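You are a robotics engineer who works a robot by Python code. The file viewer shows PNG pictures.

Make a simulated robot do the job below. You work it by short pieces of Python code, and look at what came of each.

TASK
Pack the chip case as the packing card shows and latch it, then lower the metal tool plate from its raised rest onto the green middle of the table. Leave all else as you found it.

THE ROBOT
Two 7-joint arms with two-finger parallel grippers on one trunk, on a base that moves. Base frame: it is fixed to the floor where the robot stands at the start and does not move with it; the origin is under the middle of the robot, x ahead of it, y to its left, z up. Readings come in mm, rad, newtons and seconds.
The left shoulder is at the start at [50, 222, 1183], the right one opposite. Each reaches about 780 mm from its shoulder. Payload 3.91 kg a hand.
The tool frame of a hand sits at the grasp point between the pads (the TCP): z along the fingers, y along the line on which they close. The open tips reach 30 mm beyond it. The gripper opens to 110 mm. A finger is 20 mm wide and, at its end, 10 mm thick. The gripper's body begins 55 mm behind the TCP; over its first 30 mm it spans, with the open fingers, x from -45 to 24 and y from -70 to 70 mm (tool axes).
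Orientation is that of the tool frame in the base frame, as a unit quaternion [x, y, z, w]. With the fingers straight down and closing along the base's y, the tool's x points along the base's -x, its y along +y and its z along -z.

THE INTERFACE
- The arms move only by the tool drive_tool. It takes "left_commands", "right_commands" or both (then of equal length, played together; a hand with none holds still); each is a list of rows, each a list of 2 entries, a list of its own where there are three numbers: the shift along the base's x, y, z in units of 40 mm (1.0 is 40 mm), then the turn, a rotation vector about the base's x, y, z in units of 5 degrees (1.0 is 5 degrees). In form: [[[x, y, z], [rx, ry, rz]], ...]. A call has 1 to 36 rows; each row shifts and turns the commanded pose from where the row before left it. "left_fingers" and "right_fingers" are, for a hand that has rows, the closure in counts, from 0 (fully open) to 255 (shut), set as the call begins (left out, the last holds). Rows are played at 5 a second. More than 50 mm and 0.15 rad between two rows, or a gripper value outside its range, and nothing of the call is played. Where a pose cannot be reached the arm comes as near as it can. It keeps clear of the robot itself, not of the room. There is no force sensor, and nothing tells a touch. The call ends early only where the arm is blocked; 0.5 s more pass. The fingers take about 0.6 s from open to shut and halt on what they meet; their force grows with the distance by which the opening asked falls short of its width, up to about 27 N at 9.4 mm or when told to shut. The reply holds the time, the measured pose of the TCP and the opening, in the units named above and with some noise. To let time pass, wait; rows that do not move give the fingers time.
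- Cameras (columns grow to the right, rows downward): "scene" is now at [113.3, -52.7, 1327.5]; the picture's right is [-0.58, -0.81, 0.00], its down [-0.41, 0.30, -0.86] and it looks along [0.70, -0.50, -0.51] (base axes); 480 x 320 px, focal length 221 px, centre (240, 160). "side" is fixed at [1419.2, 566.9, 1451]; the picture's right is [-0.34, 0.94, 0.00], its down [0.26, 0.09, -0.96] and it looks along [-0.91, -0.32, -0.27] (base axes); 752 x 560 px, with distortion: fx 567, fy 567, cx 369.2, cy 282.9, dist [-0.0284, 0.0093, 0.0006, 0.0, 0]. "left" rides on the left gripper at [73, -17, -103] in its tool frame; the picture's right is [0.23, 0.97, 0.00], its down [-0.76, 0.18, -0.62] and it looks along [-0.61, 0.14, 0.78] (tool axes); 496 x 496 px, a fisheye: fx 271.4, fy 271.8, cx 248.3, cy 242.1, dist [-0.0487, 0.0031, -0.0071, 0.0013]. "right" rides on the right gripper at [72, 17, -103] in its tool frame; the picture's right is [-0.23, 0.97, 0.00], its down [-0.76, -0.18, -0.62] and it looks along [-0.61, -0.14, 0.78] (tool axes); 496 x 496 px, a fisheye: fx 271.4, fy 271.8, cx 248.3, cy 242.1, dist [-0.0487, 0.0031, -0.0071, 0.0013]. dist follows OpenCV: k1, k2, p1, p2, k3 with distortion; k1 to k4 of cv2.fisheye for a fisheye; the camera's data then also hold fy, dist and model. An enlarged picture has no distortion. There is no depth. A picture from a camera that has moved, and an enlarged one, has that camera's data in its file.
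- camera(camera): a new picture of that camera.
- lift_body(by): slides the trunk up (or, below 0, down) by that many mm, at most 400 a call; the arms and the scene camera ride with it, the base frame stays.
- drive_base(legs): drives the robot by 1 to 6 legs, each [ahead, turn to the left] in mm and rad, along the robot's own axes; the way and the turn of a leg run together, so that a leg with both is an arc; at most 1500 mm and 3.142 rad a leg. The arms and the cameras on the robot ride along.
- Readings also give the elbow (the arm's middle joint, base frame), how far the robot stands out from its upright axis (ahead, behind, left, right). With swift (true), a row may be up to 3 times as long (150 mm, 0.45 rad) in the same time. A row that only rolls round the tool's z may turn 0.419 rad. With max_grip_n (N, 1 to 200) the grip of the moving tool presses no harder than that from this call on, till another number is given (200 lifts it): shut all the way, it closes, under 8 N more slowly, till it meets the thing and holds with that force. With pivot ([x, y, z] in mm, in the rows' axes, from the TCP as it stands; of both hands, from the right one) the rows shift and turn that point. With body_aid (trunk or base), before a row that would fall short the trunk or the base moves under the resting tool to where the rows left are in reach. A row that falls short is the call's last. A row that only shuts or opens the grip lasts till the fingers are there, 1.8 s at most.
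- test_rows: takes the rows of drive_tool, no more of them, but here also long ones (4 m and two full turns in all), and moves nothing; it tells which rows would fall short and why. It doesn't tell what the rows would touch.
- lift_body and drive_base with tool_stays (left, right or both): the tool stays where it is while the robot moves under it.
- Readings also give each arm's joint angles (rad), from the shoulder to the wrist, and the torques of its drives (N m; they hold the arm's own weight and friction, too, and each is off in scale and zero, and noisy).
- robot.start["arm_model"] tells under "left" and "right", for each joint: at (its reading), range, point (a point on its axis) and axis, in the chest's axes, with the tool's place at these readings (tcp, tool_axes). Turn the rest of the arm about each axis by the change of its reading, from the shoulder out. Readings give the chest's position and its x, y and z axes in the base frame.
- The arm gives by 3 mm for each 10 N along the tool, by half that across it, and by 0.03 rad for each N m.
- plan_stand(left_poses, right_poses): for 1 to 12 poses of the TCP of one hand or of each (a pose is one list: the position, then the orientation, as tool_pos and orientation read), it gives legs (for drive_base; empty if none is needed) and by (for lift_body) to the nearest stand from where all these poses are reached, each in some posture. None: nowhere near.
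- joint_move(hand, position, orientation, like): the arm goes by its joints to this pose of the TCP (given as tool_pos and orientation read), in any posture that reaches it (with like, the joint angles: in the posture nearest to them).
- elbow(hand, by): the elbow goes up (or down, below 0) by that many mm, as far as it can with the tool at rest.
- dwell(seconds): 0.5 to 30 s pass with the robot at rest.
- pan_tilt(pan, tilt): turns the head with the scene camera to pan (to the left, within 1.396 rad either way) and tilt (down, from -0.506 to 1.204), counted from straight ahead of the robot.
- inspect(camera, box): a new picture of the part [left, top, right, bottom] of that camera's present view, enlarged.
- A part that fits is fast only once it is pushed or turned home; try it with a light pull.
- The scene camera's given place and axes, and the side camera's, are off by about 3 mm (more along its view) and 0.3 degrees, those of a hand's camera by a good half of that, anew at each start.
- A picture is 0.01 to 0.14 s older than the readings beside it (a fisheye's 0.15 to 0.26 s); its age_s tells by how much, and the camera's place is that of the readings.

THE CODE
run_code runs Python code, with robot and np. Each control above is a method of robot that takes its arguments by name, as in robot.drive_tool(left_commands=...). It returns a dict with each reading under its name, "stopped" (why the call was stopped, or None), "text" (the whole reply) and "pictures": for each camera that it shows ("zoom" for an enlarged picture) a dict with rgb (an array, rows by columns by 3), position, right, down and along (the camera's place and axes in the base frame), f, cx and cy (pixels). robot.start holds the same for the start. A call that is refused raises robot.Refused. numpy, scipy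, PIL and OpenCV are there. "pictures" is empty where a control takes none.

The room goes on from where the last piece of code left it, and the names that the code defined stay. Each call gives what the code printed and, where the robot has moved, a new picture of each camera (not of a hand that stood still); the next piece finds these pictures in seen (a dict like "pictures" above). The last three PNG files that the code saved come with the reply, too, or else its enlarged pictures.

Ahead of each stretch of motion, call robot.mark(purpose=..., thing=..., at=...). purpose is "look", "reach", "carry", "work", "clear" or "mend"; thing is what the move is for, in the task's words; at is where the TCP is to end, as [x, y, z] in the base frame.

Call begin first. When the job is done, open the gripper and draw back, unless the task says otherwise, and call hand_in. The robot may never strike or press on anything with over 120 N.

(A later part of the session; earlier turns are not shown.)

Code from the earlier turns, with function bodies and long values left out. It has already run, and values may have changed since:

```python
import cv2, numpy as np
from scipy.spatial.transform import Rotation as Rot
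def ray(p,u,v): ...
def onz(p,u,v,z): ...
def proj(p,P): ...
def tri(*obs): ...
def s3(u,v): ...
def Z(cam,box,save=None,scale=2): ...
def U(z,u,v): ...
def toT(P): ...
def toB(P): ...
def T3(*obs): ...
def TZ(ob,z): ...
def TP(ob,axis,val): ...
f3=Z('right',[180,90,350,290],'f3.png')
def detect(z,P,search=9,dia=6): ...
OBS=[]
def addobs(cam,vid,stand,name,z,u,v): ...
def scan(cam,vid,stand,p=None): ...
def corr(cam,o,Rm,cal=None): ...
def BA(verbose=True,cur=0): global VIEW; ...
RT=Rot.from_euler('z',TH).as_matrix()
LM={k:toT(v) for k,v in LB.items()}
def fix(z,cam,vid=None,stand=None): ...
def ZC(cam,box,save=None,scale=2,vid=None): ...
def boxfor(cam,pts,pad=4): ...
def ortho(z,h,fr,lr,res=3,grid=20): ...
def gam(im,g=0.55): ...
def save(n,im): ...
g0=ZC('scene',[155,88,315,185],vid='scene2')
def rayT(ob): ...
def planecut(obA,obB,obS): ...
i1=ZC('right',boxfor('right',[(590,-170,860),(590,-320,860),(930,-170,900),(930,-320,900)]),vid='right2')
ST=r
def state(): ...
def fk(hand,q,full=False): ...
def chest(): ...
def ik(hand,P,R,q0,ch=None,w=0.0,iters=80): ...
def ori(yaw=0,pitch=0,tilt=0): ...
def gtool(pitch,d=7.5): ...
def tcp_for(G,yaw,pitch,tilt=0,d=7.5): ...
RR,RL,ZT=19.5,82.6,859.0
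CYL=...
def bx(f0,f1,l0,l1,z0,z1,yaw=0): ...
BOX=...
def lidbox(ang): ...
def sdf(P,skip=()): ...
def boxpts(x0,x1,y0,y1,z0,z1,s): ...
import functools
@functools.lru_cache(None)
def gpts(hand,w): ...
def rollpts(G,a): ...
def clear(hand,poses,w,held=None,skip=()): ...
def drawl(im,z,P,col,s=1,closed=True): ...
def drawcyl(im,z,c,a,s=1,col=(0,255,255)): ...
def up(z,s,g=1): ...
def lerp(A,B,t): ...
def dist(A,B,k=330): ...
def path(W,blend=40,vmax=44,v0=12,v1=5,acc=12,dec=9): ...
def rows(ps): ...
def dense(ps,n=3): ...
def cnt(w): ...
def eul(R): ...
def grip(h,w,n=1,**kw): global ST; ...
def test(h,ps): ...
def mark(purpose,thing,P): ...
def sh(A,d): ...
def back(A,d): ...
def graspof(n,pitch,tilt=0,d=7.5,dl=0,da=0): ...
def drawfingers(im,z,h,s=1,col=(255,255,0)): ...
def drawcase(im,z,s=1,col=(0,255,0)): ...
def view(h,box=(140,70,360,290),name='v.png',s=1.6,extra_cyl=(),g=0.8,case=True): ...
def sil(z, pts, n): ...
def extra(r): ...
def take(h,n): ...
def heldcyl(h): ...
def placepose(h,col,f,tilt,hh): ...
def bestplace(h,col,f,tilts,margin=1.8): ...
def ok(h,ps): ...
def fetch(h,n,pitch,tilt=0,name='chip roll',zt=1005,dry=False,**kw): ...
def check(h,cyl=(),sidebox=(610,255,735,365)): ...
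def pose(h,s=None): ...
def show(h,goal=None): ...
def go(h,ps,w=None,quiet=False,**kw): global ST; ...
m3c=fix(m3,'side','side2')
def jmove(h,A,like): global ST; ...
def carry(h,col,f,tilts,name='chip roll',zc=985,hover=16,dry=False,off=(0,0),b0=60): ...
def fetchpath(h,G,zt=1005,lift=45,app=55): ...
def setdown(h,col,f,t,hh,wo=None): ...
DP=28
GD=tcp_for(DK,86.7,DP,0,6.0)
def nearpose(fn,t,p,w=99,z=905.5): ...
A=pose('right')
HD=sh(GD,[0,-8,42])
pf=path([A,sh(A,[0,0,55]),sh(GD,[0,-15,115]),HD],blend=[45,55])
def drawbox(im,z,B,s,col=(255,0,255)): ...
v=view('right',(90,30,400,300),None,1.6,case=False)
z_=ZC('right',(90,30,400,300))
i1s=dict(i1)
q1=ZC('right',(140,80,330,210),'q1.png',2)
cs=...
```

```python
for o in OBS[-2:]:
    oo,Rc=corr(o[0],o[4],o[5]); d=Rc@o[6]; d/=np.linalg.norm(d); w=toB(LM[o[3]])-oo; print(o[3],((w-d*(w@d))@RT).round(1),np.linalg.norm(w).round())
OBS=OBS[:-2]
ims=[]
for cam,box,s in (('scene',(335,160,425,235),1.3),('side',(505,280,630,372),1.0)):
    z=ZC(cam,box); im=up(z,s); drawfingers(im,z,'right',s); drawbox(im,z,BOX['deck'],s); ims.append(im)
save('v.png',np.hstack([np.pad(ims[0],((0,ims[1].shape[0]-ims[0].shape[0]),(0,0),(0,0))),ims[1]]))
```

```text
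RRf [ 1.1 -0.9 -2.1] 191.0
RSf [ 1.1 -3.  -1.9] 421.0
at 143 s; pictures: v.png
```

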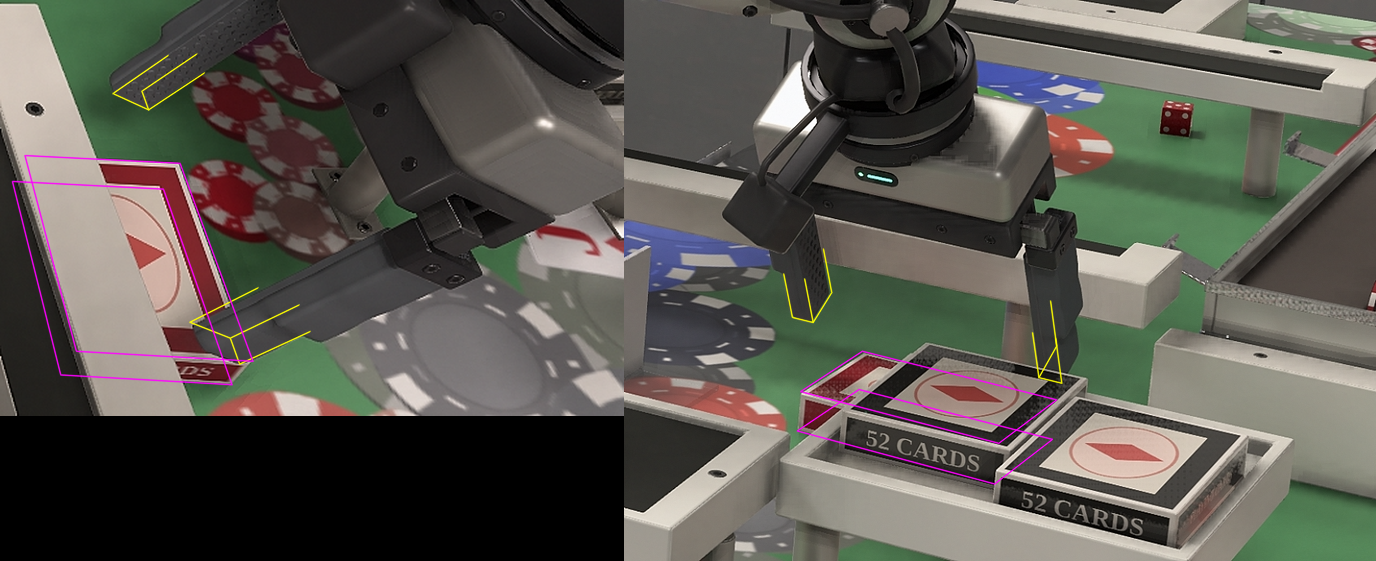

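```python
GD=tcp_for([662.5,-246.3,868.5],86.7,DP,0,5.7)
go('right',path([pose('right'),GD],vmax=18,v1=3,dec=5,v0=10)); grip('right',0)
P,R=pose('right'); dkg=R.T@(np.array([662.5,-246.3,868.0])-P); dkg[1]=0
dkR=R.T@Rot.from_euler('z',eul(R)[0]-90,degrees=True).as_matrix()
deck0=BOX.pop('deck'); DH=np.array([45.5,32.5,9])
dpts=boxpts(-45.5,45.5,-32.5,32.5,-9,9,4)@dkR.T+dkg
RD=dkR.T; PD=(np.array([881,4.2,902+9+0.5])-RD@dkg,RD); HV=sh(PD,[0,0,27]); A=(P,R)
ps=path([A,sh(A,[0,-10,22]),sh(A,[5,-14,118]),sh(PD,[0,0,80]),HV],blend=[12,45,30],v0=9)
print(clear('right',dense(ps)[3:],91,dpts)); ok('right',ps+[PD])
mark('carry','red deck to the middle bay',PD[0]); go('right',ps)
def deckbox():
    P,R=pose('right'); return (P+R@dkg,DH,R@dkR)
ims=[]
for cam,box,s in (('scene',(200,95,280,150),1.5),('right',(120,70,380,300),1.2)):
    z=ZC(cam,box); im=up(z,s,0.6); drawcase(im,z,s); drawbox(im,z,deckbox(),s); ims.append(im)
save('v.png',np.hstack([np.pad(ims[0],((0,ims[1].shape[0]-ims[0].shape[0]),(0,0),(0,0))),ims[1]]))
```

```text
right T[ 661.7 -255.4  894.3] ypt[86.68 27.86  0.22] w=103.6 elbow[ 436. -508. 1153.] q[ 1.33  1.24 -1.7   1.92  1.79 -0.96 -0.99] cz1183.9 err[-0.3 -0.   0.3] [-0.1  0.2 -0. ]
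right width 91.1
(((12.4, 'table'), 0), ((6.6, 'A2'), 42))
right T[879.8  -4.9 964.2] ypt[90.08 28.04  0.36] w=91.1 elbow[ 620. -221. 1158.] q[ 1.46  0.02 -1.53  0.53  1.93 -1.27 -1.13] cz1185.3 err[-1.3 -0.3 -0.9] [0.1 0.2 0.1]
at 149 s; pictures: scene, right, side, v.png
```

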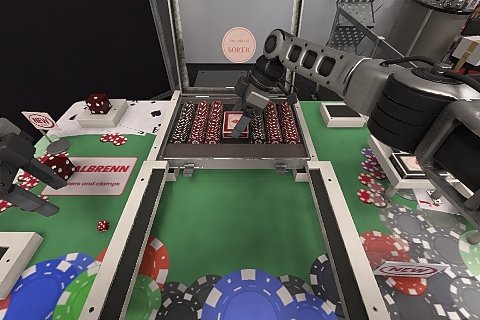

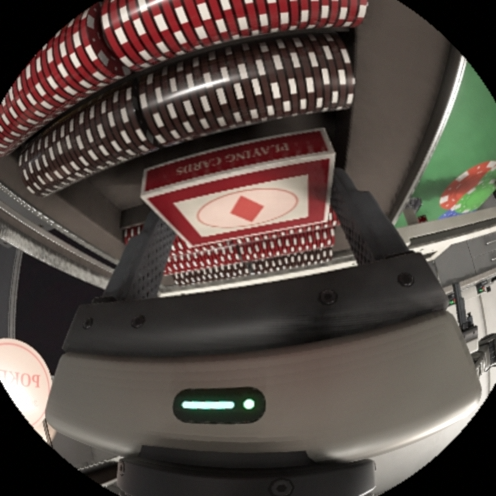

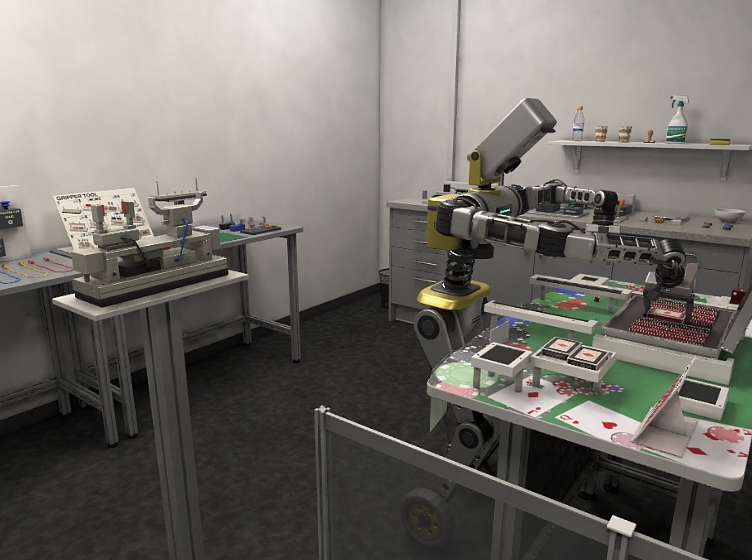

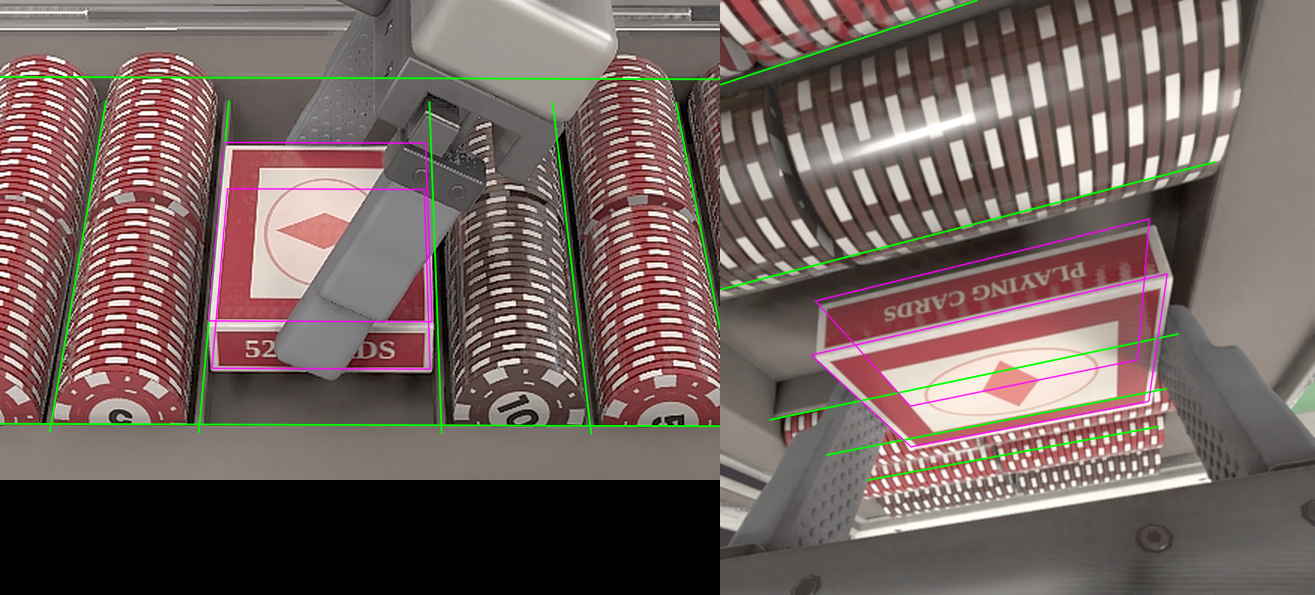

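```python
PD=sh(PD,[1.5,0,0])
go('right',path([pose('right'),PD],v0=8,v1=3,dec=4,vmax=11)); grip('right',99)
ims=[]
for cam,box,s in (('scene',(200,95,280,150),1.5),('right',(120,70,380,300),1.2)):
    z=ZC(cam,box); im=up(z,s,0.6); drawcase(im,z,s); drawbox(im,z,deckbox(),s); ims.append(im)
save('v.png',np.hstack([np.pad(ims[0],((0,ims[1].shape[0]-ims[0].shape[0]),(0,0),(0,0))),ims[1]]))
```

```text
right T[884.3  -2.  938.3] ypt[90.19 28.16  0.35] w=91.1 elbow[ 619. -198. 1143.] q[ 1.42 -0.04 -1.52  0.4   1.92 -1.26 -1.22] cz1185.3 err[1.7 2.6 0.2] [0.2 0.2 0.2]
right width 99.5
at 151 s; pictures: scene, right, side, v.png
```

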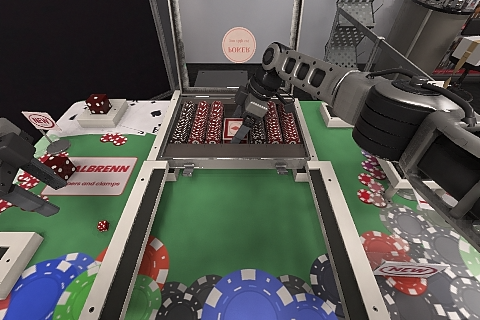

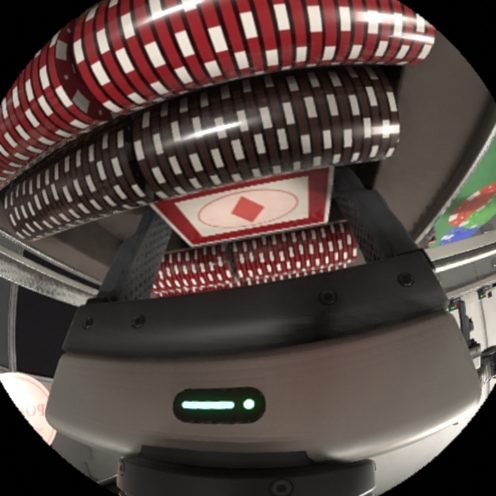

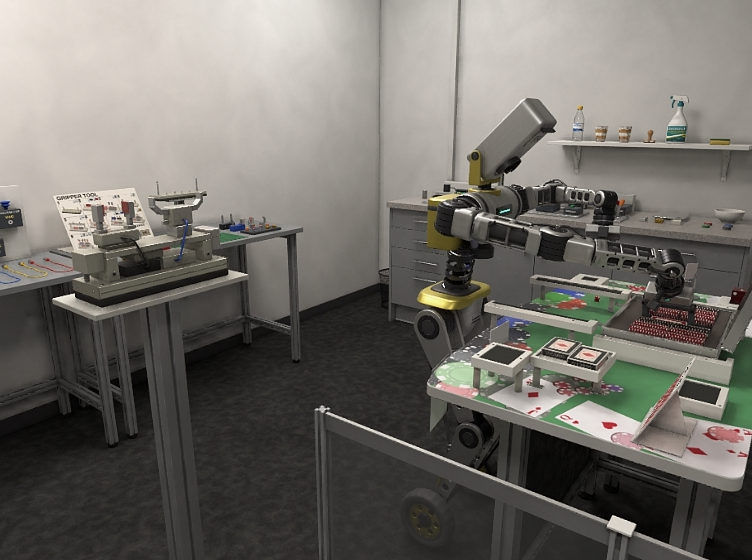

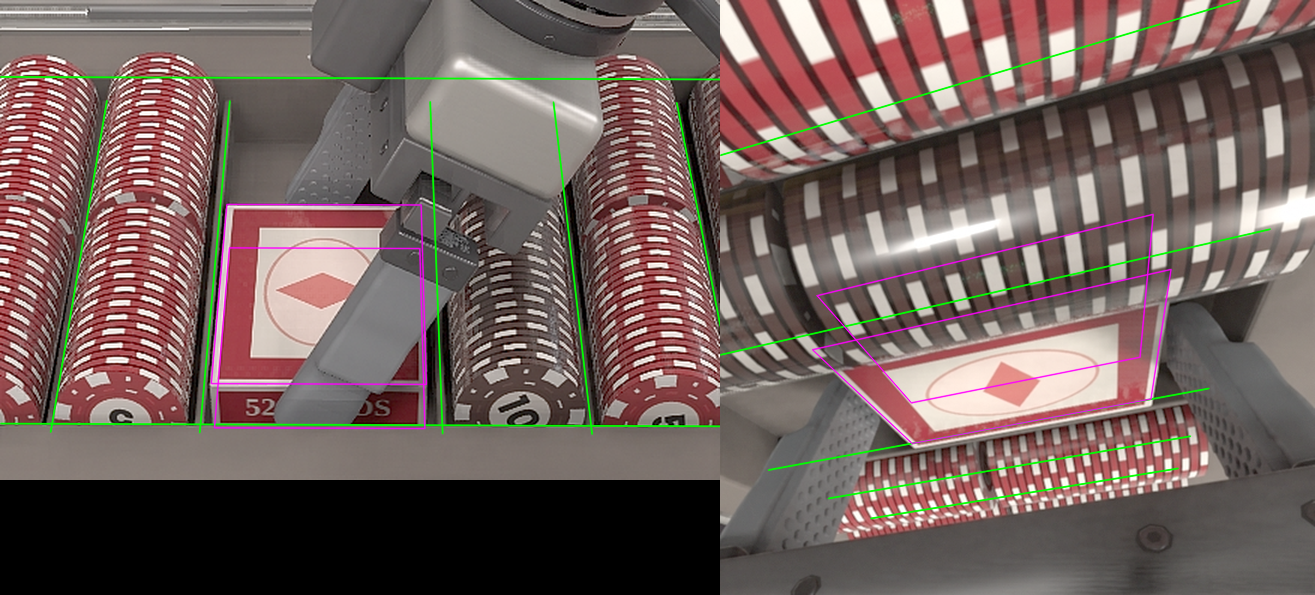

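```python
W=[pose('right'),nearpose(837.5,8,27),nearpose(847,17,25,z=906),nearpose(870,24,22,z=906),nearpose(898.5,28,20,z=906)]
pp=path(W,blend=15,vmax=24,v0=8,v1=4,dec=6); print(clear('right',dense(pp),99)); ok('right',pp)
mark('work','red deck to the back of the middle bay',pp[-1][0]); go('right',pp)
ims=[]
for cam,box,s in (('side',(620,280,745,370),1.0),('right',(100,70,400,300),1.13)):
    z=ZC(cam,box); im=up(z,s,0.6); drawbox(im,z,bx(898.5,989.5,-28.3,36.7,902,920),s); ims.append(im[:560])
save('v.png',np.hstack(ims))
```

```text
((3.6, 'floor'), 9)
right T[927.3  -3.3 961.1] ypt[ 90.32  19.79 -27.92] w=99.5 elbow[ 625. -251. 1168.] q[ 1.53  0.13 -1.75  0.88  1.58 -0.82 -0.87] cz1182.2 err[-0.1  0.8 -0.7] [-0.2  0.1  0.2]
at 153 s; pictures: scene, right, side, v.png
```

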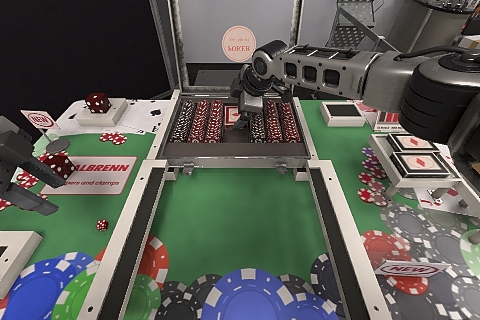

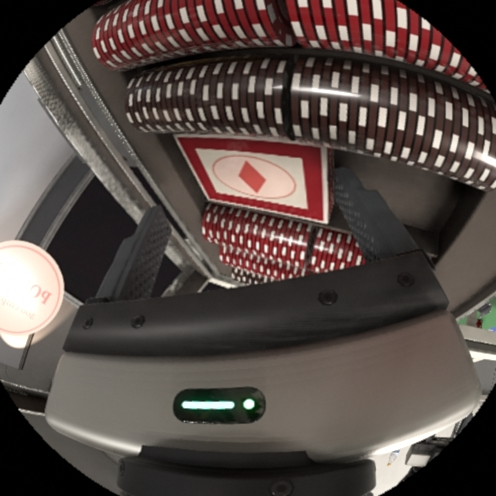

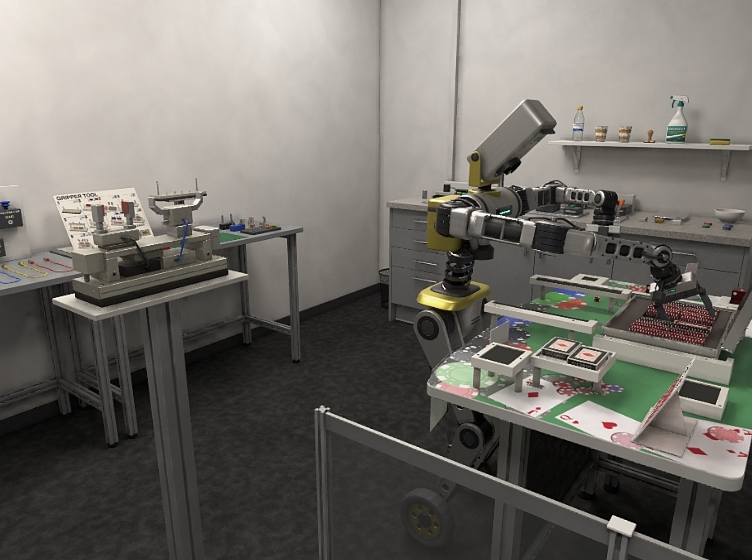

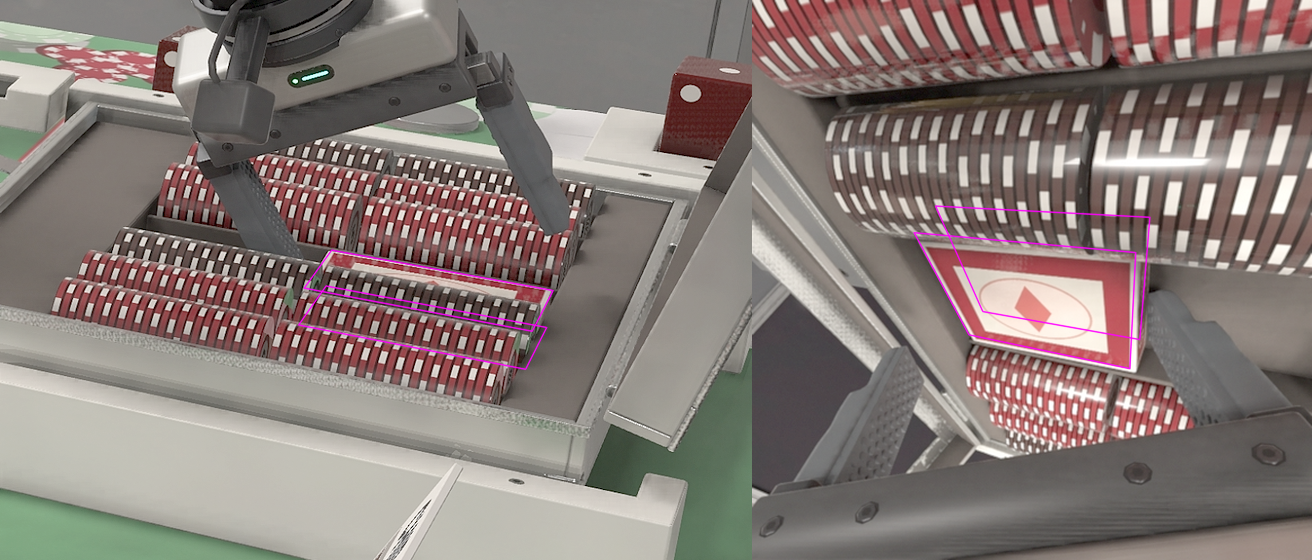

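```python
r1=ZC('scene',[150,75,230,128],'r1.png',2)
r2=ZC('side',[680,285,752,380],'r2.png',2)
r3=ZC('left',[385,215,470,305],'r3.png',1)
```

```text
at 153 s; pictures: r1.png, r2.png, r3.png
```

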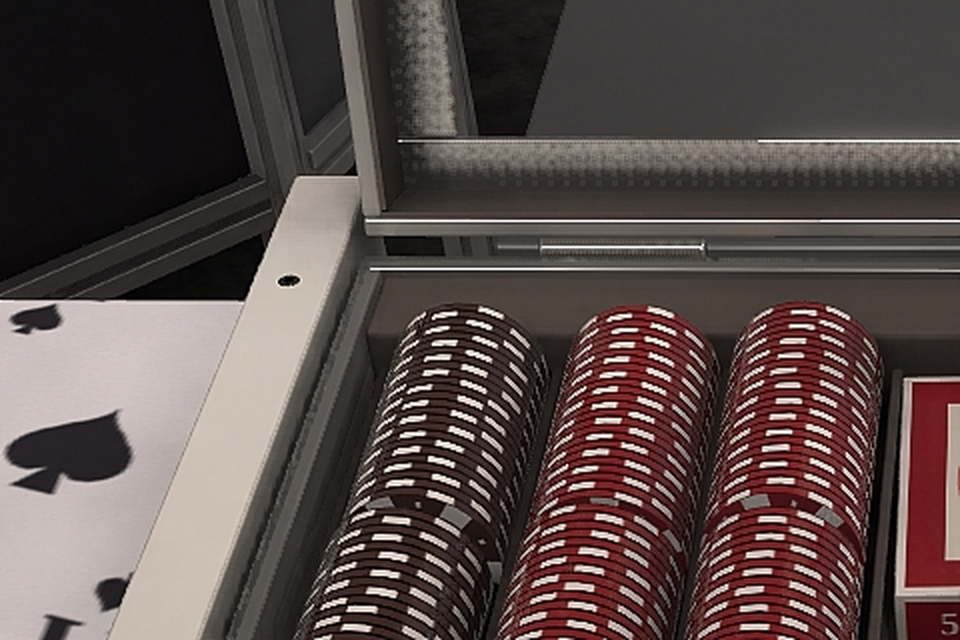

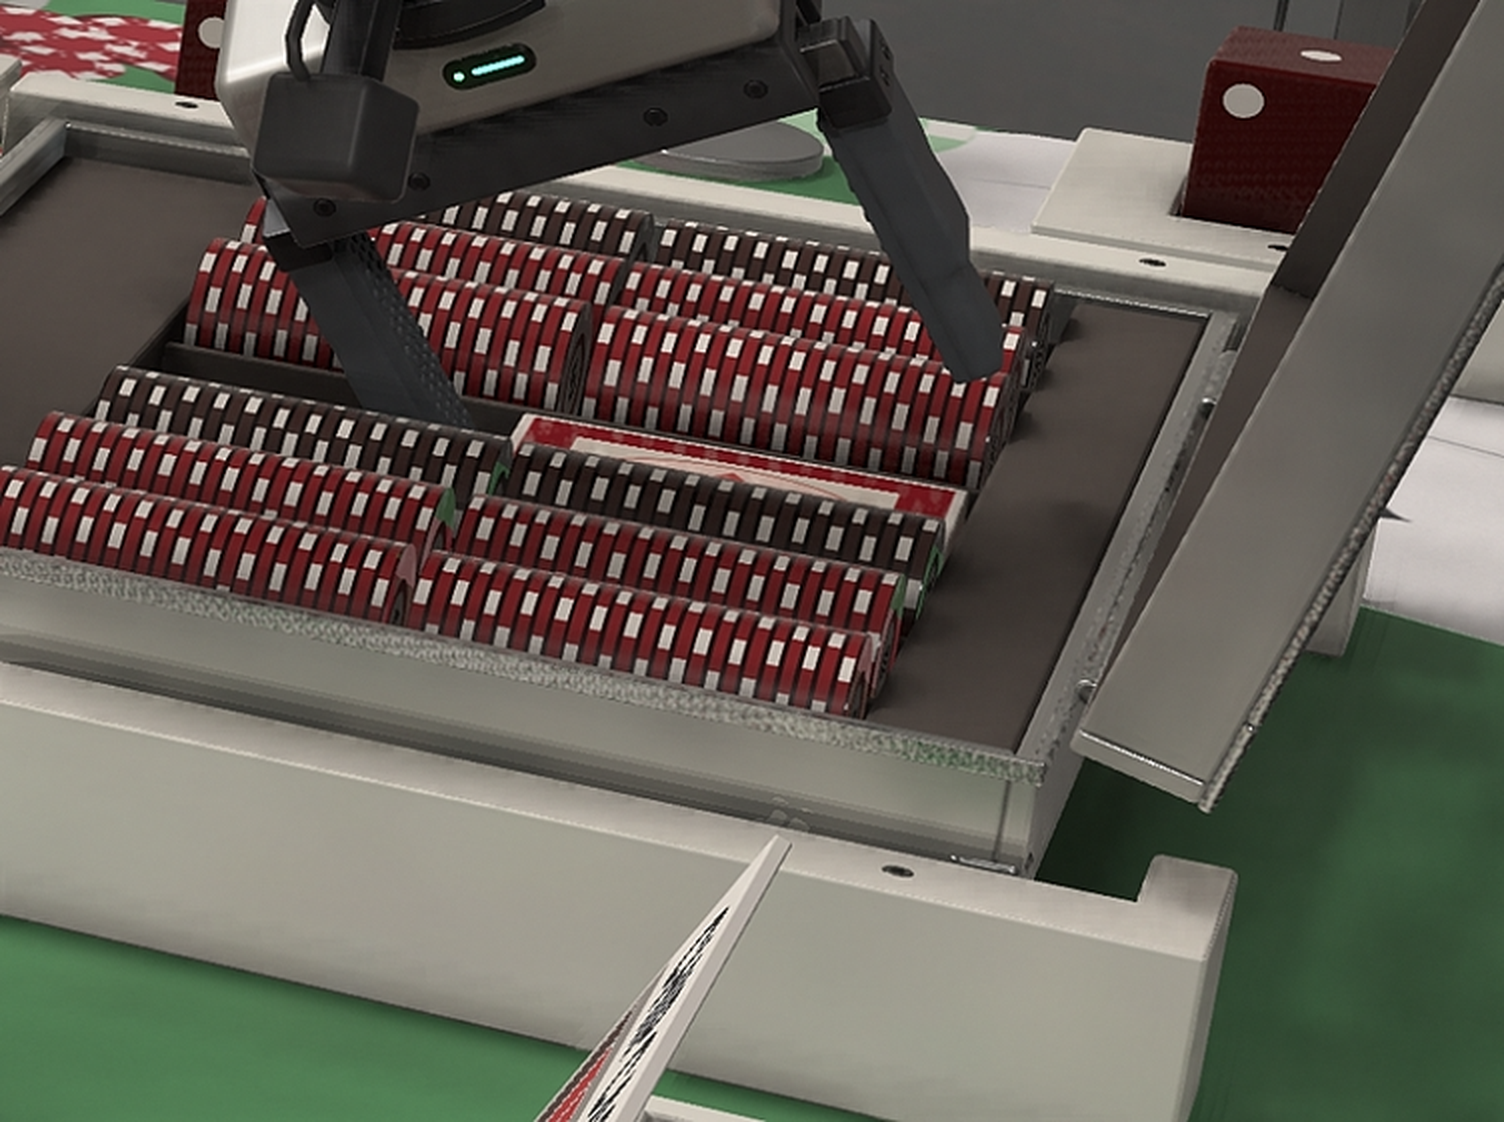

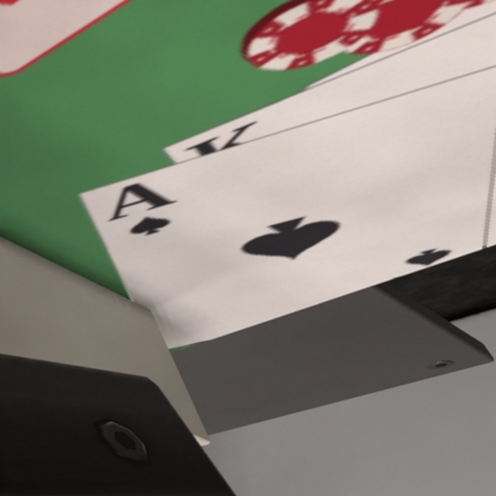

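```python
for nm,p in {'lid inner bottom':(1072,748),'lid outer bottom':(1208,812),'lid inner up':(1490,5),'lid outer up':(1503,290),'case rear top':(1045,765),'case rear low':(1030,878)}.items(): print(nm,TP(U(r2,*p),1,-175))
print('hinge',T3(U(r2,1088,689),U(g0,1107,115)),T3(U(r2,1208,400),U(r1,705,246)))
print('R stop',[TZ(U(r2,*p),909.2) for p in [(1137,901),(1155,856),(1238,870),(1203,960)]])
print('L support end',TZ(U(r1,298,177),936.8),TZ(U(r1,358,177),936.8),'foot',TZ(U(r2,1343,658),859),TZ(U(r2,1363,607),859))
print('lid left inner bottom',TP(U(r1,366,235),1,183.5),TP(U(r1,364,218),1,183.5))
```

```text
lid inner bottom [1031.1 -175.   936.7]
lid outer bottom [1055.6 -175.   929.1]
lid inner up [1075.9 -175.  1100.2]
lid outer up [1086.6 -175.  1045.1]
case rear top [1027. -175.  932.]
case rear low [1028.  -175.   907.6]
hinge (array([1029. , -127.8,  933.7]), [0.1, 0.1]) (array([1028.3,   92.6,  934.5]), [0.5, 0.5])
R stop [array([1046.8, -179.6,  909.2]), array([1047. , -151.2,  909.2]), array([1061.2, -149.3,  909.2]), array([1060.6, -204.9,  909.2])]
L support end [1058.6  205.9  936.8] [1058.7  189.6  936.8] foot [1061.4  154.6  859. ] [1062.   197.2  859. ]
lid left inner bottom [1034.4  183.5  933.3] [1035.9  183.5  937.5]
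at 153 s; pictures: none, as the robot has not moved
```

```python
from scipy.spatial import cKDTree
BOX['floor']=bx(756.5,1028,-175,184,895.5,902); 
for k in ('wallL','wallR','wallF','wallB','blkF','blkB'):
    c,h_,R_=BOX[k]; top=c[2]+h_[2]; BOX[k]=(np.array([c[0],c[1],(top+895.5)/2]),np.array([h_[0],h_[1],(top-895.5)/2]),R_)
BOX['supL2']=bx(747,1061,152,186,ZT,895.5); BOX['supR2']=bx(747,1061,-178,-149,ZT,895.5); BOX['deckin']=bx(898.5,989.5,-28.3,36.7,902,920)
def lidbox(ang):
    Rl=Rot.from_euler('y',ang,degrees=True).as_matrix()
    return (np.array([1029,4.3,934])+Rl@np.array([-137,0,13.5]),np.array([135.5,179.5,13]),Rl)
BOX['lid']=lidbox(105.3)
CASEK=['floor','wallL','wallR','wallF','wallB','blkF','blkB','latchL','latchR','lid','deckin']+['div%d'%i for i in range(8)]
BOX0=dict(BOX); CYL0=dict(CYL); PIV=np.array([1028,0,895.5])
def Ry(a): return Rot.from_euler('y',a,degrees=True).as_matrix()
def settilt(th):
    Q=Ry(th)
    for k in CASEK: c,h_,R_=BOX0[k]; BOX[k]=(PIV+Q@(c-PIV),h_,Q@R_)
    for k,(c,a) in CYL0.items(): CYL[k]=(PIV+Q@(c-PIV),Q@a)
def rotp(A,th,piv=PIV): return (piv+Ry(th)@(A[0]-piv),Ry(th)@A[1])
@functools.lru_cache(None)
def gpts(hand,w):
    p=[]
    for s in (1,-1):
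        p+=[boxpts(-10,10,s*w/2,s*(w/2+10),2,30,1.5),boxpts(-11,11,s*w/2,s*(w/2+15),-55,3,4)]
    cy=-17 if hand=='left' else 17
    t=np.linspace(0,2*np.pi,20,endpoint=False)
    cyl=np.vstack([np.c_[38*np.cos(t),38*np.sin(t),t*0+z] for z in range(-228,-114,12)])
    p+=[boxpts(-26,26,-70,70,-115,-55,7),boxpts(-45,-26,-26,26,-100,-59,6),cyl,boxpts(62,100,cy-18,cy+18,-132,-92,8)]
    return np.vstack(p)
def armpts(hand,q):
    c,Rc=chest(); _,_,pts,_=fk(hand,q,True); pts=pts@Rc.T+c; out=[]
    for a,b,r0,r1 in ((pts[1],pts[3],55,55),(pts[3],pts[5],55,38)):
        for s in np.linspace(0,1,12): out.append((a+(b-a)*s,r0+(r1-r0)*min(1,s*2.5)))
    return out
def armclear(hand,q): return min((sdf(p[None])[0]-r,sdf(p[None])[1]) for p,r in armpts(hand,q))
FL=-48
F0=(np.array([797,FL,937.]),ori(90,0,-90)); F1=(np.array([797,FL,950.5]),F0[1]); FA=sh(F0,[-80,0,3])
A=pose('right'); pf=path([A,sh(A,[-20,0,50]),(np.array([760,FL,1030.]),ori(90,5,-62)),sh(FA,[-6,0,22]),FA],blend=[30,70,15])
print(len(pf),clear('right',dense(pf)[2:],110),clear('right',dense(path([FA,F0])),110))
qq=np.array(ST['right_joint angles'])
for P_,R_ in dense(pf,2): qq,e,el,m=ik('right',P_,R_,qq)
print('FA',qq.round(2),round(e,1),el.round(),round(m,2),armclear('right',qq))
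for nm,X in [('F0',F0),('F1',F1)]+[(th,rotp(F1,th)) for th in (10,20,33)]:
    qq,e,el,m=ik('right',*X,qq); print(nm,qq.round(2),round(e,1),el.round(),round(m,2),armclear('right',qq))
QR=qq
test('right',pf+path([FA,F0])[1:]+[F1]+[rotp(F1,th) for th in range(7,36,7)]); save('nil.png',np.zeros((8,8,3),np.uint8))
for TH_ in (30,34):
  settilt(TH_); X=rotp(F1,TH_); tree=cKDTree(gpts('right',110)@X[1].T+X[0]); ra=armpts('right',QR)
  for nm,c,yaws in (('d3',[896,2,867],(0,-12,-24)),('d2',[840,97,867],(25,12,0,-20,-35))):
    for yaw in yaws:
        o=[]
        for p in (46,49,52):
            G=tcp_for(c,yaw,p,0,4.5); pts=gpts('left',36)@G[1].T+G[0]
            o.append((p,sdf(pts,skip=('table',)),round((pts[pts[:,0]<c[0]-60][:,2]).min()-ZT),round(tree.query(pts)[0].min())))
        print(TH_,nm,yaw,o)
settilt(0)
```

```text
15 ((4.4, 'wallF'), 24) ((6.0, 'latchR'), 18)
FA [ 1.44  0.09 -2.38  1.93 -0.17 -1.96  0.75] 0.0 [ 619. -246. 1129.] 0.04 (42.400000000000006, 'railR')
F0 [ 1.48  0.12 -2.36  1.7  -0.14 -1.69  0.78] 0.0 [ 620. -252. 1141.] 0.21 (39.900000000000006, 'table')
F1 [ 1.51  0.13 -2.34  1.74 -0.13 -1.69  0.76] 0.0 [ 621. -255. 1151.] 0.22 (50.0, 'railR')
10 [ 1.66  0.21 -2.23  1.85  0.09 -1.52  0.64] 0.0 [ 620. -278. 1197.] 0.33 (98.30000000000001, 'railR')
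20 [ 1.79  0.27 -2.13  1.84  0.36 -1.33  0.48] 0.0 [ 612. -295. 1235.] 0.44 (142.1, 'latchR')
33 [ 1.91  0.29 -2.04  1.67  0.79 -1.11  0.17] 0.0 [ 603. -298. 1271.] 0.53 (206.6, 'wallF')
test: every row is in reach
30 d3 0 [(46, (2.9, 'floor'), 24, 2), (49, (11.7, 'floor'), 16, 2), (52, (20.7, 'wallF'), 8, 3)]
30 d3 -12 [(46, (1.8, 'blkF'), 24, 15), (49, (10.5, 'floor'), 16, 21), (52, (18.0, 'blkF'), 8, 28)]
30 d3 -24 [(46, (-2.4, 'floor'), 24, 22), (49, (3.7, 'floor'), 16, 29), (52, (12.9, 'wallF'), 8, 36)]
30 d2 25 [(46, (23.7, 'supL2'), 24, 23), (49, (23.8, 'supL2'), 16, 28), (52, (23.9, 'supL2'), 8, 34)]
30 d2 12 [(46, (14.6, 'supL2'), 24, 50), (49, (10.9, 'supL2'), 16, 52), (52, (7.1, 'supL2'), 8, 56)]
30 d2 0 [(46, (-1.1, 'railL'), 24, 62), (49, (-4.0, 'railL'), 16, 66), (52, (-4.0, 'railL'), 8, 71)]
30 d2 -20 [(46, (-7.0, 'supL'), 24, 92), (49, (-9.8, 'supL'), 16, 97), (52, (-10.8, 'supL'), 8, 101)]
30 d2 -35 [(46, (-10.5, 'railL'), 24, 112), (49, (-10.8, 'supL'), 16, 116), (52, (-10.5, 'supL'), 8, 120)]
34 d3 0 [(46, (20.2, 'wallF'), 24, 2), (49, (30.4, 'blkF'), 16, 14), (52, (36.6, 'blkF'), 8, 25)]
34 d3 -12 [(46, (18.4, 'wallF'), 24, 29), (49, (26.6, 'floor'), 16, 34), (52, (32.8, 'floor'), 8, 38)]
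34 d3 -24 [(46, (11.9, 'wallF'), 24, 38), (49, (21.5, 'floor'), 16, 44), (52, (27.4, 'floor'), 8, 48)]
34 d2 25 [(46, (23.7, 'supL2'), 24, 37), (49, (23.8, 'supL2'), 16, 46), (52, (23.9, 'supL2'), 8, 54)]
34 d2 12 [(46, (14.6, 'supL2'), 24, 64), (49, (10.9, 'supL2'), 16, 68), (52, (7.1, 'supL2'), 8, 72)]
34 d2 0 [(46, (-1.1, 'railL'), 24, 76), (49, (-4.0, 'railL'), 16, 81), (52, (-4.0, 'railL'), 8, 86)]
34 d2 -20 [(46, (-7.0, 'supL'), 24, 105), (49, (-9.8, 'supL'), 16, 110), (52, (-10.8, 'supL'), 8, 115)]
34 d2 -35 [(46, (-10.5, 'railL'), 24, 124), (49, (-10.8, 'supL'), 16, 129), (52, (-10.5, 'supL'), 8, 133)]
at 153 s; pictures: scene, side, nil.png
```

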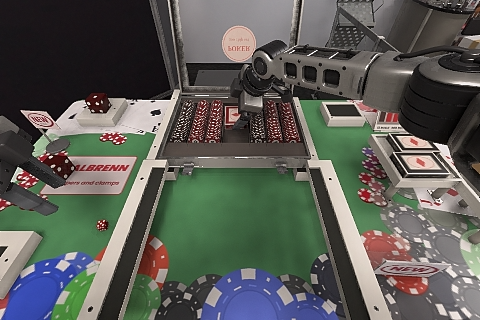

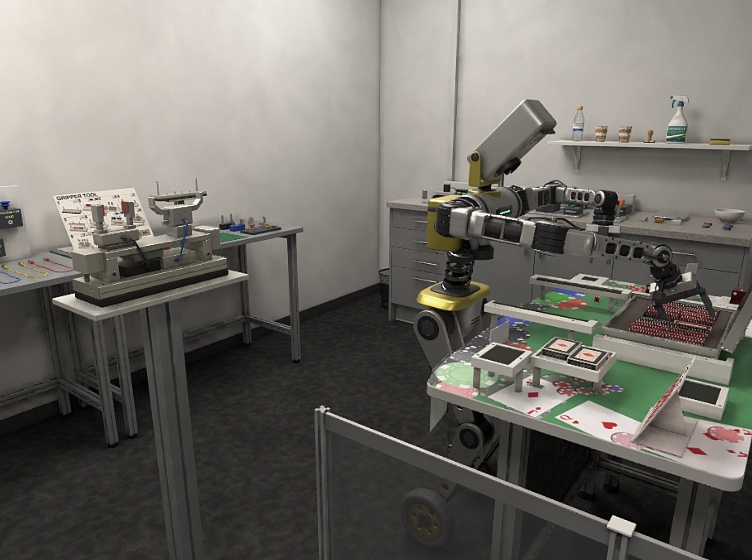

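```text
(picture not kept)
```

```python
F0=(np.array([793,FL,938.]),ori(90,0,-90)); F1=(np.array([793,FL,950.5]),F0[1])
def forkpose(ftip,ztip,delta):
    R=ori(90,0,-90+delta); return (np.array([ftip,FL,ztip])-R@np.array([0,55,30]),R)
A=pose('right'); FA=forkpose(738,886,14)
pf=path([A,sh(A,[-25,0,62]),forkpose(735,985,30),FA],blend=[35,50]); pg=path([FA,forkpose(775,883,7),F0],blend=20,vmax=22,v0=10,v1=4,dec=6)
print(len(pf),clear('right',dense(pf)[2:],110),clear('right',dense(pg),110)); ok('right',pf+pg[1:])
mark('reach','front edge of the chip case, to get at the two dice under it',F0[0]); go('right',pf,110)
print(armclear('right',ST['right_joint angles']))
ims=[]
for cam,box,s in (('side',(540,260,665,355),1.0),('right',(100,70,400,300),1.13)):
    z=ZC(cam,box); im=up(z,s,0.6); drawfingers(im,z,'right',s); drawbox(im,z,BOX['floor'],s); ims.append(im[:560])
save('v.png',np.hstack(ims))
```

```text
14 ((7.6, 'deckin'), 0) ((9.0, 'table'), 18)
right T[721.9 -48.8 947.9] ypt[ 88.64   1.48 -76.3 ] w=110.1 elbow[ 624. -254. 1178.] q[ 1.6   0.12 -2.34  2.04  0.12 -1.77  0.8 ] cz1185.0 err[-0.3 -0.8  1.3] [ 0.4 -0.3  0.1]
(79.7, 'railR')
at 156 s; pictures: scene, right, side, v.png
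```

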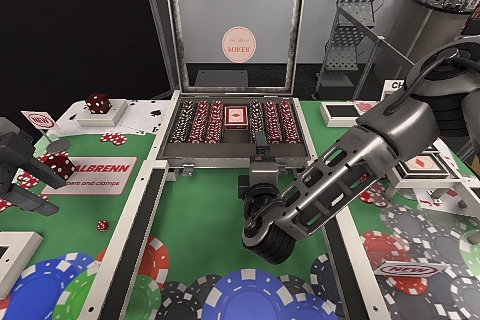

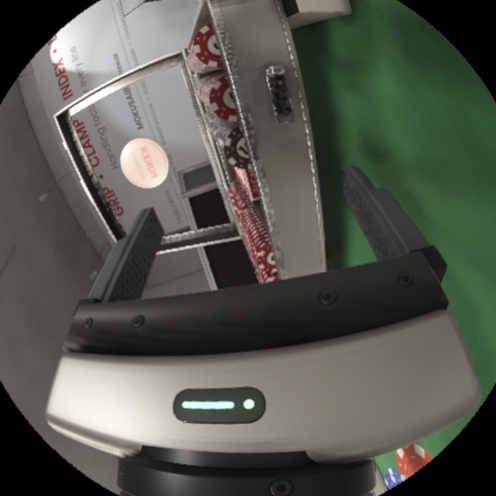

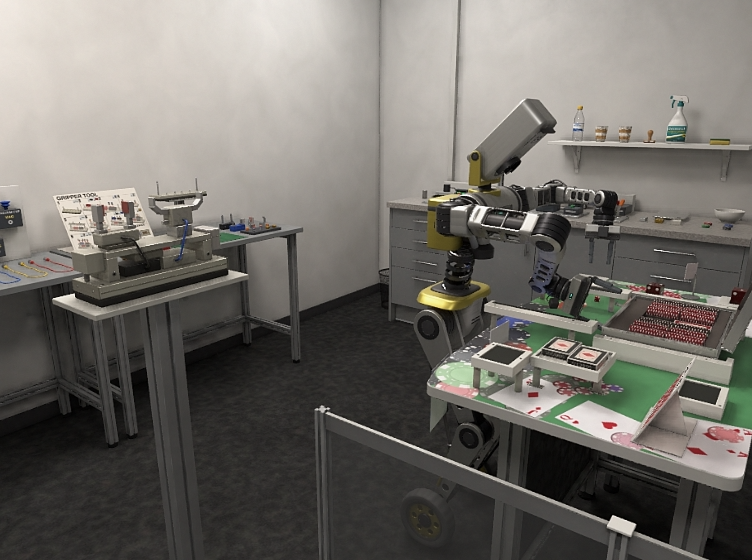

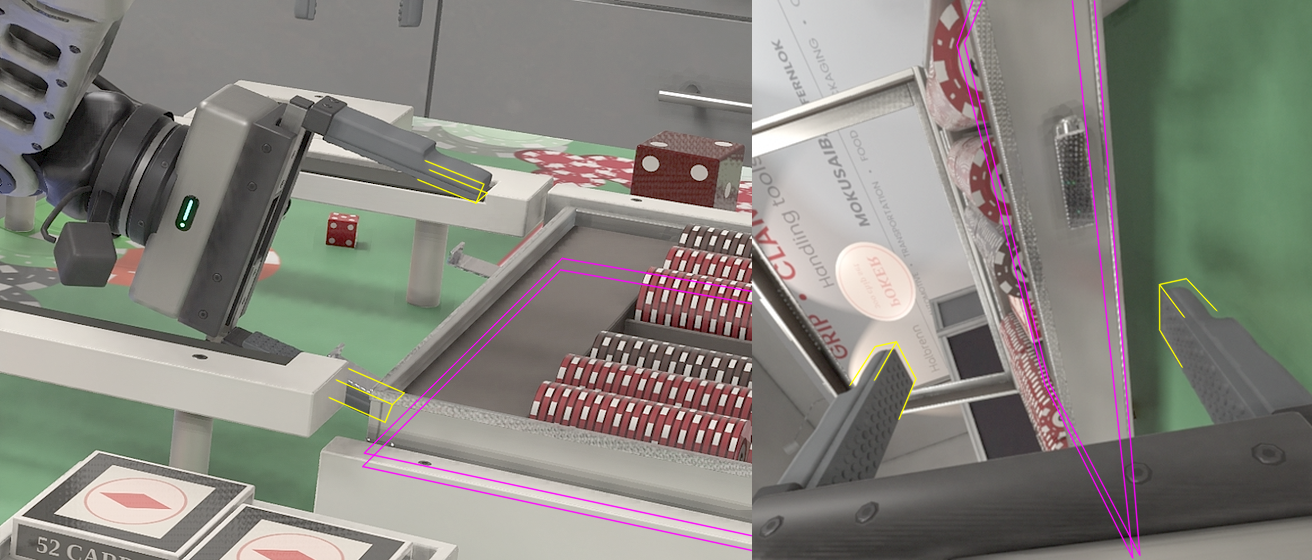

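```python
go('right',path([pose('right'),forkpose(775,882,7),sh(F0,[0,0,-1])],blend=20,vmax=22,v0=10,v1=4,dec=6))
tq0=np.array(ST['right_joint torques']); print(tq0)
s0=ZC('side',(575,280,700,372))
PIV=np.array([1028,0,894.]); F1=(np.array([793,FL,949.]),F0[1])
def rotp(A,th): return (PIV+Ry(th)@(A[0]-PIV),Ry(th)@A[1])
mark('work','raise the front of the chip case to get at the two dice',rotp(F1,33)[0])
go('right',path([pose('right'),F1,rotp(F1,2.0)],blend=2,vmax=6,v0=6,v1=3))
print(np.array(ST['right_joint torques'])-tq0, ST['right_gripper_width'])
s1=ZC('side',(575,280,700,372)); save('v.png',np.hstack([s0['rgb'],s1['rgb']]))
```

```text
right T[794.3 -47.7 937.1] ypt[143.82 -53.83 -89.89] w=110.1 elbow[ 615. -275. 1117.] q[ 1.39  0.2  -2.23  1.72 -0.26 -1.68  0.65] cz1179.7 err[1.3 0.3 0.1] [-0.1  0.1 -0. ]
[12.17 -0.26  3.69  1.06 -0.65 -0.75 -0.12]
right T[793.9 -46.6 949.1] ypt[ 89.41   0.68 -88.03] w=110.2 elbow[ 612. -288. 1116.] q[ 1.38  0.25 -2.16  1.77 -0.26 -1.65  0.57] cz1181.5 err[-1.2  1.4 -8.1] [ 0.  -0.   0.1]
[ 7.19  0.94  4.12 -0.48 -2.03 -2.27 -0.15] 110.2
at 159 s; pictures: scene, right, side, v.png
```

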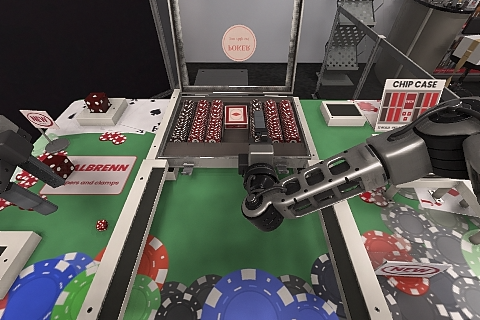

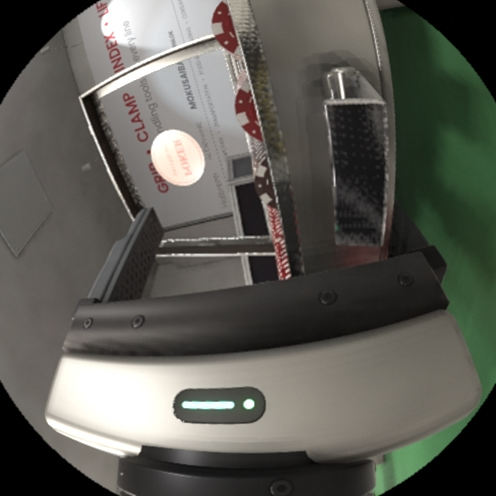

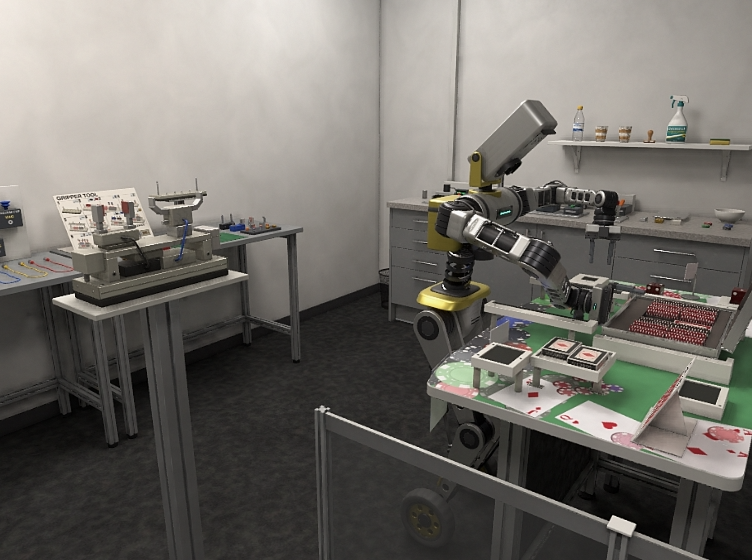

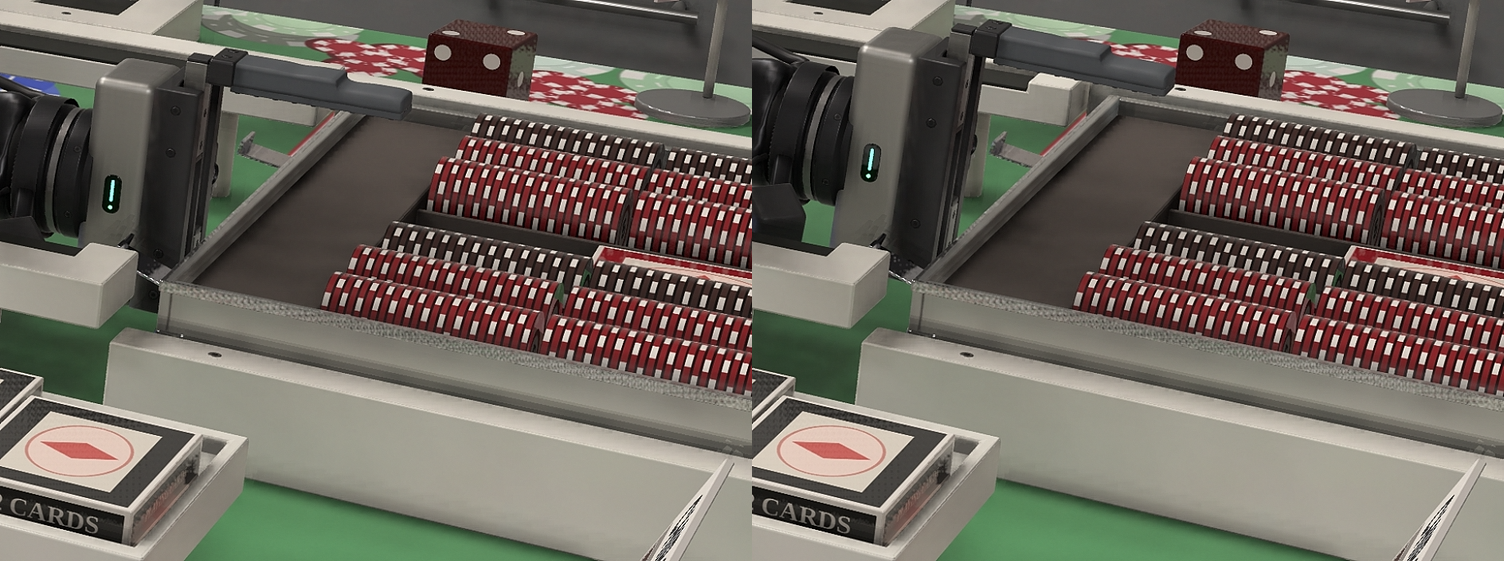

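```python
go('right',path([rotp(F1,2.0),rotp(F1,4.4)],vmax=5,v0=5,v1=3))
print(np.array(ST['right_joint torques'])-tq0, ST['right_gripper_width'])
s1=ZC('side',(575,280,700,372)); save('v.png',np.hstack([s0['rgb'],s1['rgb']]))
```

```text
right T[795.3 -46.8 959.6] ypt[ 88.55   1.51 -86.37] w=110.2 elbow[ 613. -292. 1123.] q[ 1.41  0.26 -2.13  1.8  -0.22 -1.63  0.54] cz1182.6 err[-2.6  1.2 -7.3] [ 0.1 -0.8  0.1]
[ 9.35  1.56  5.62 -0.64 -2.38 -1.65 -0.11] 110.2
at 160 s; pictures: scene, right, side, v.png
```

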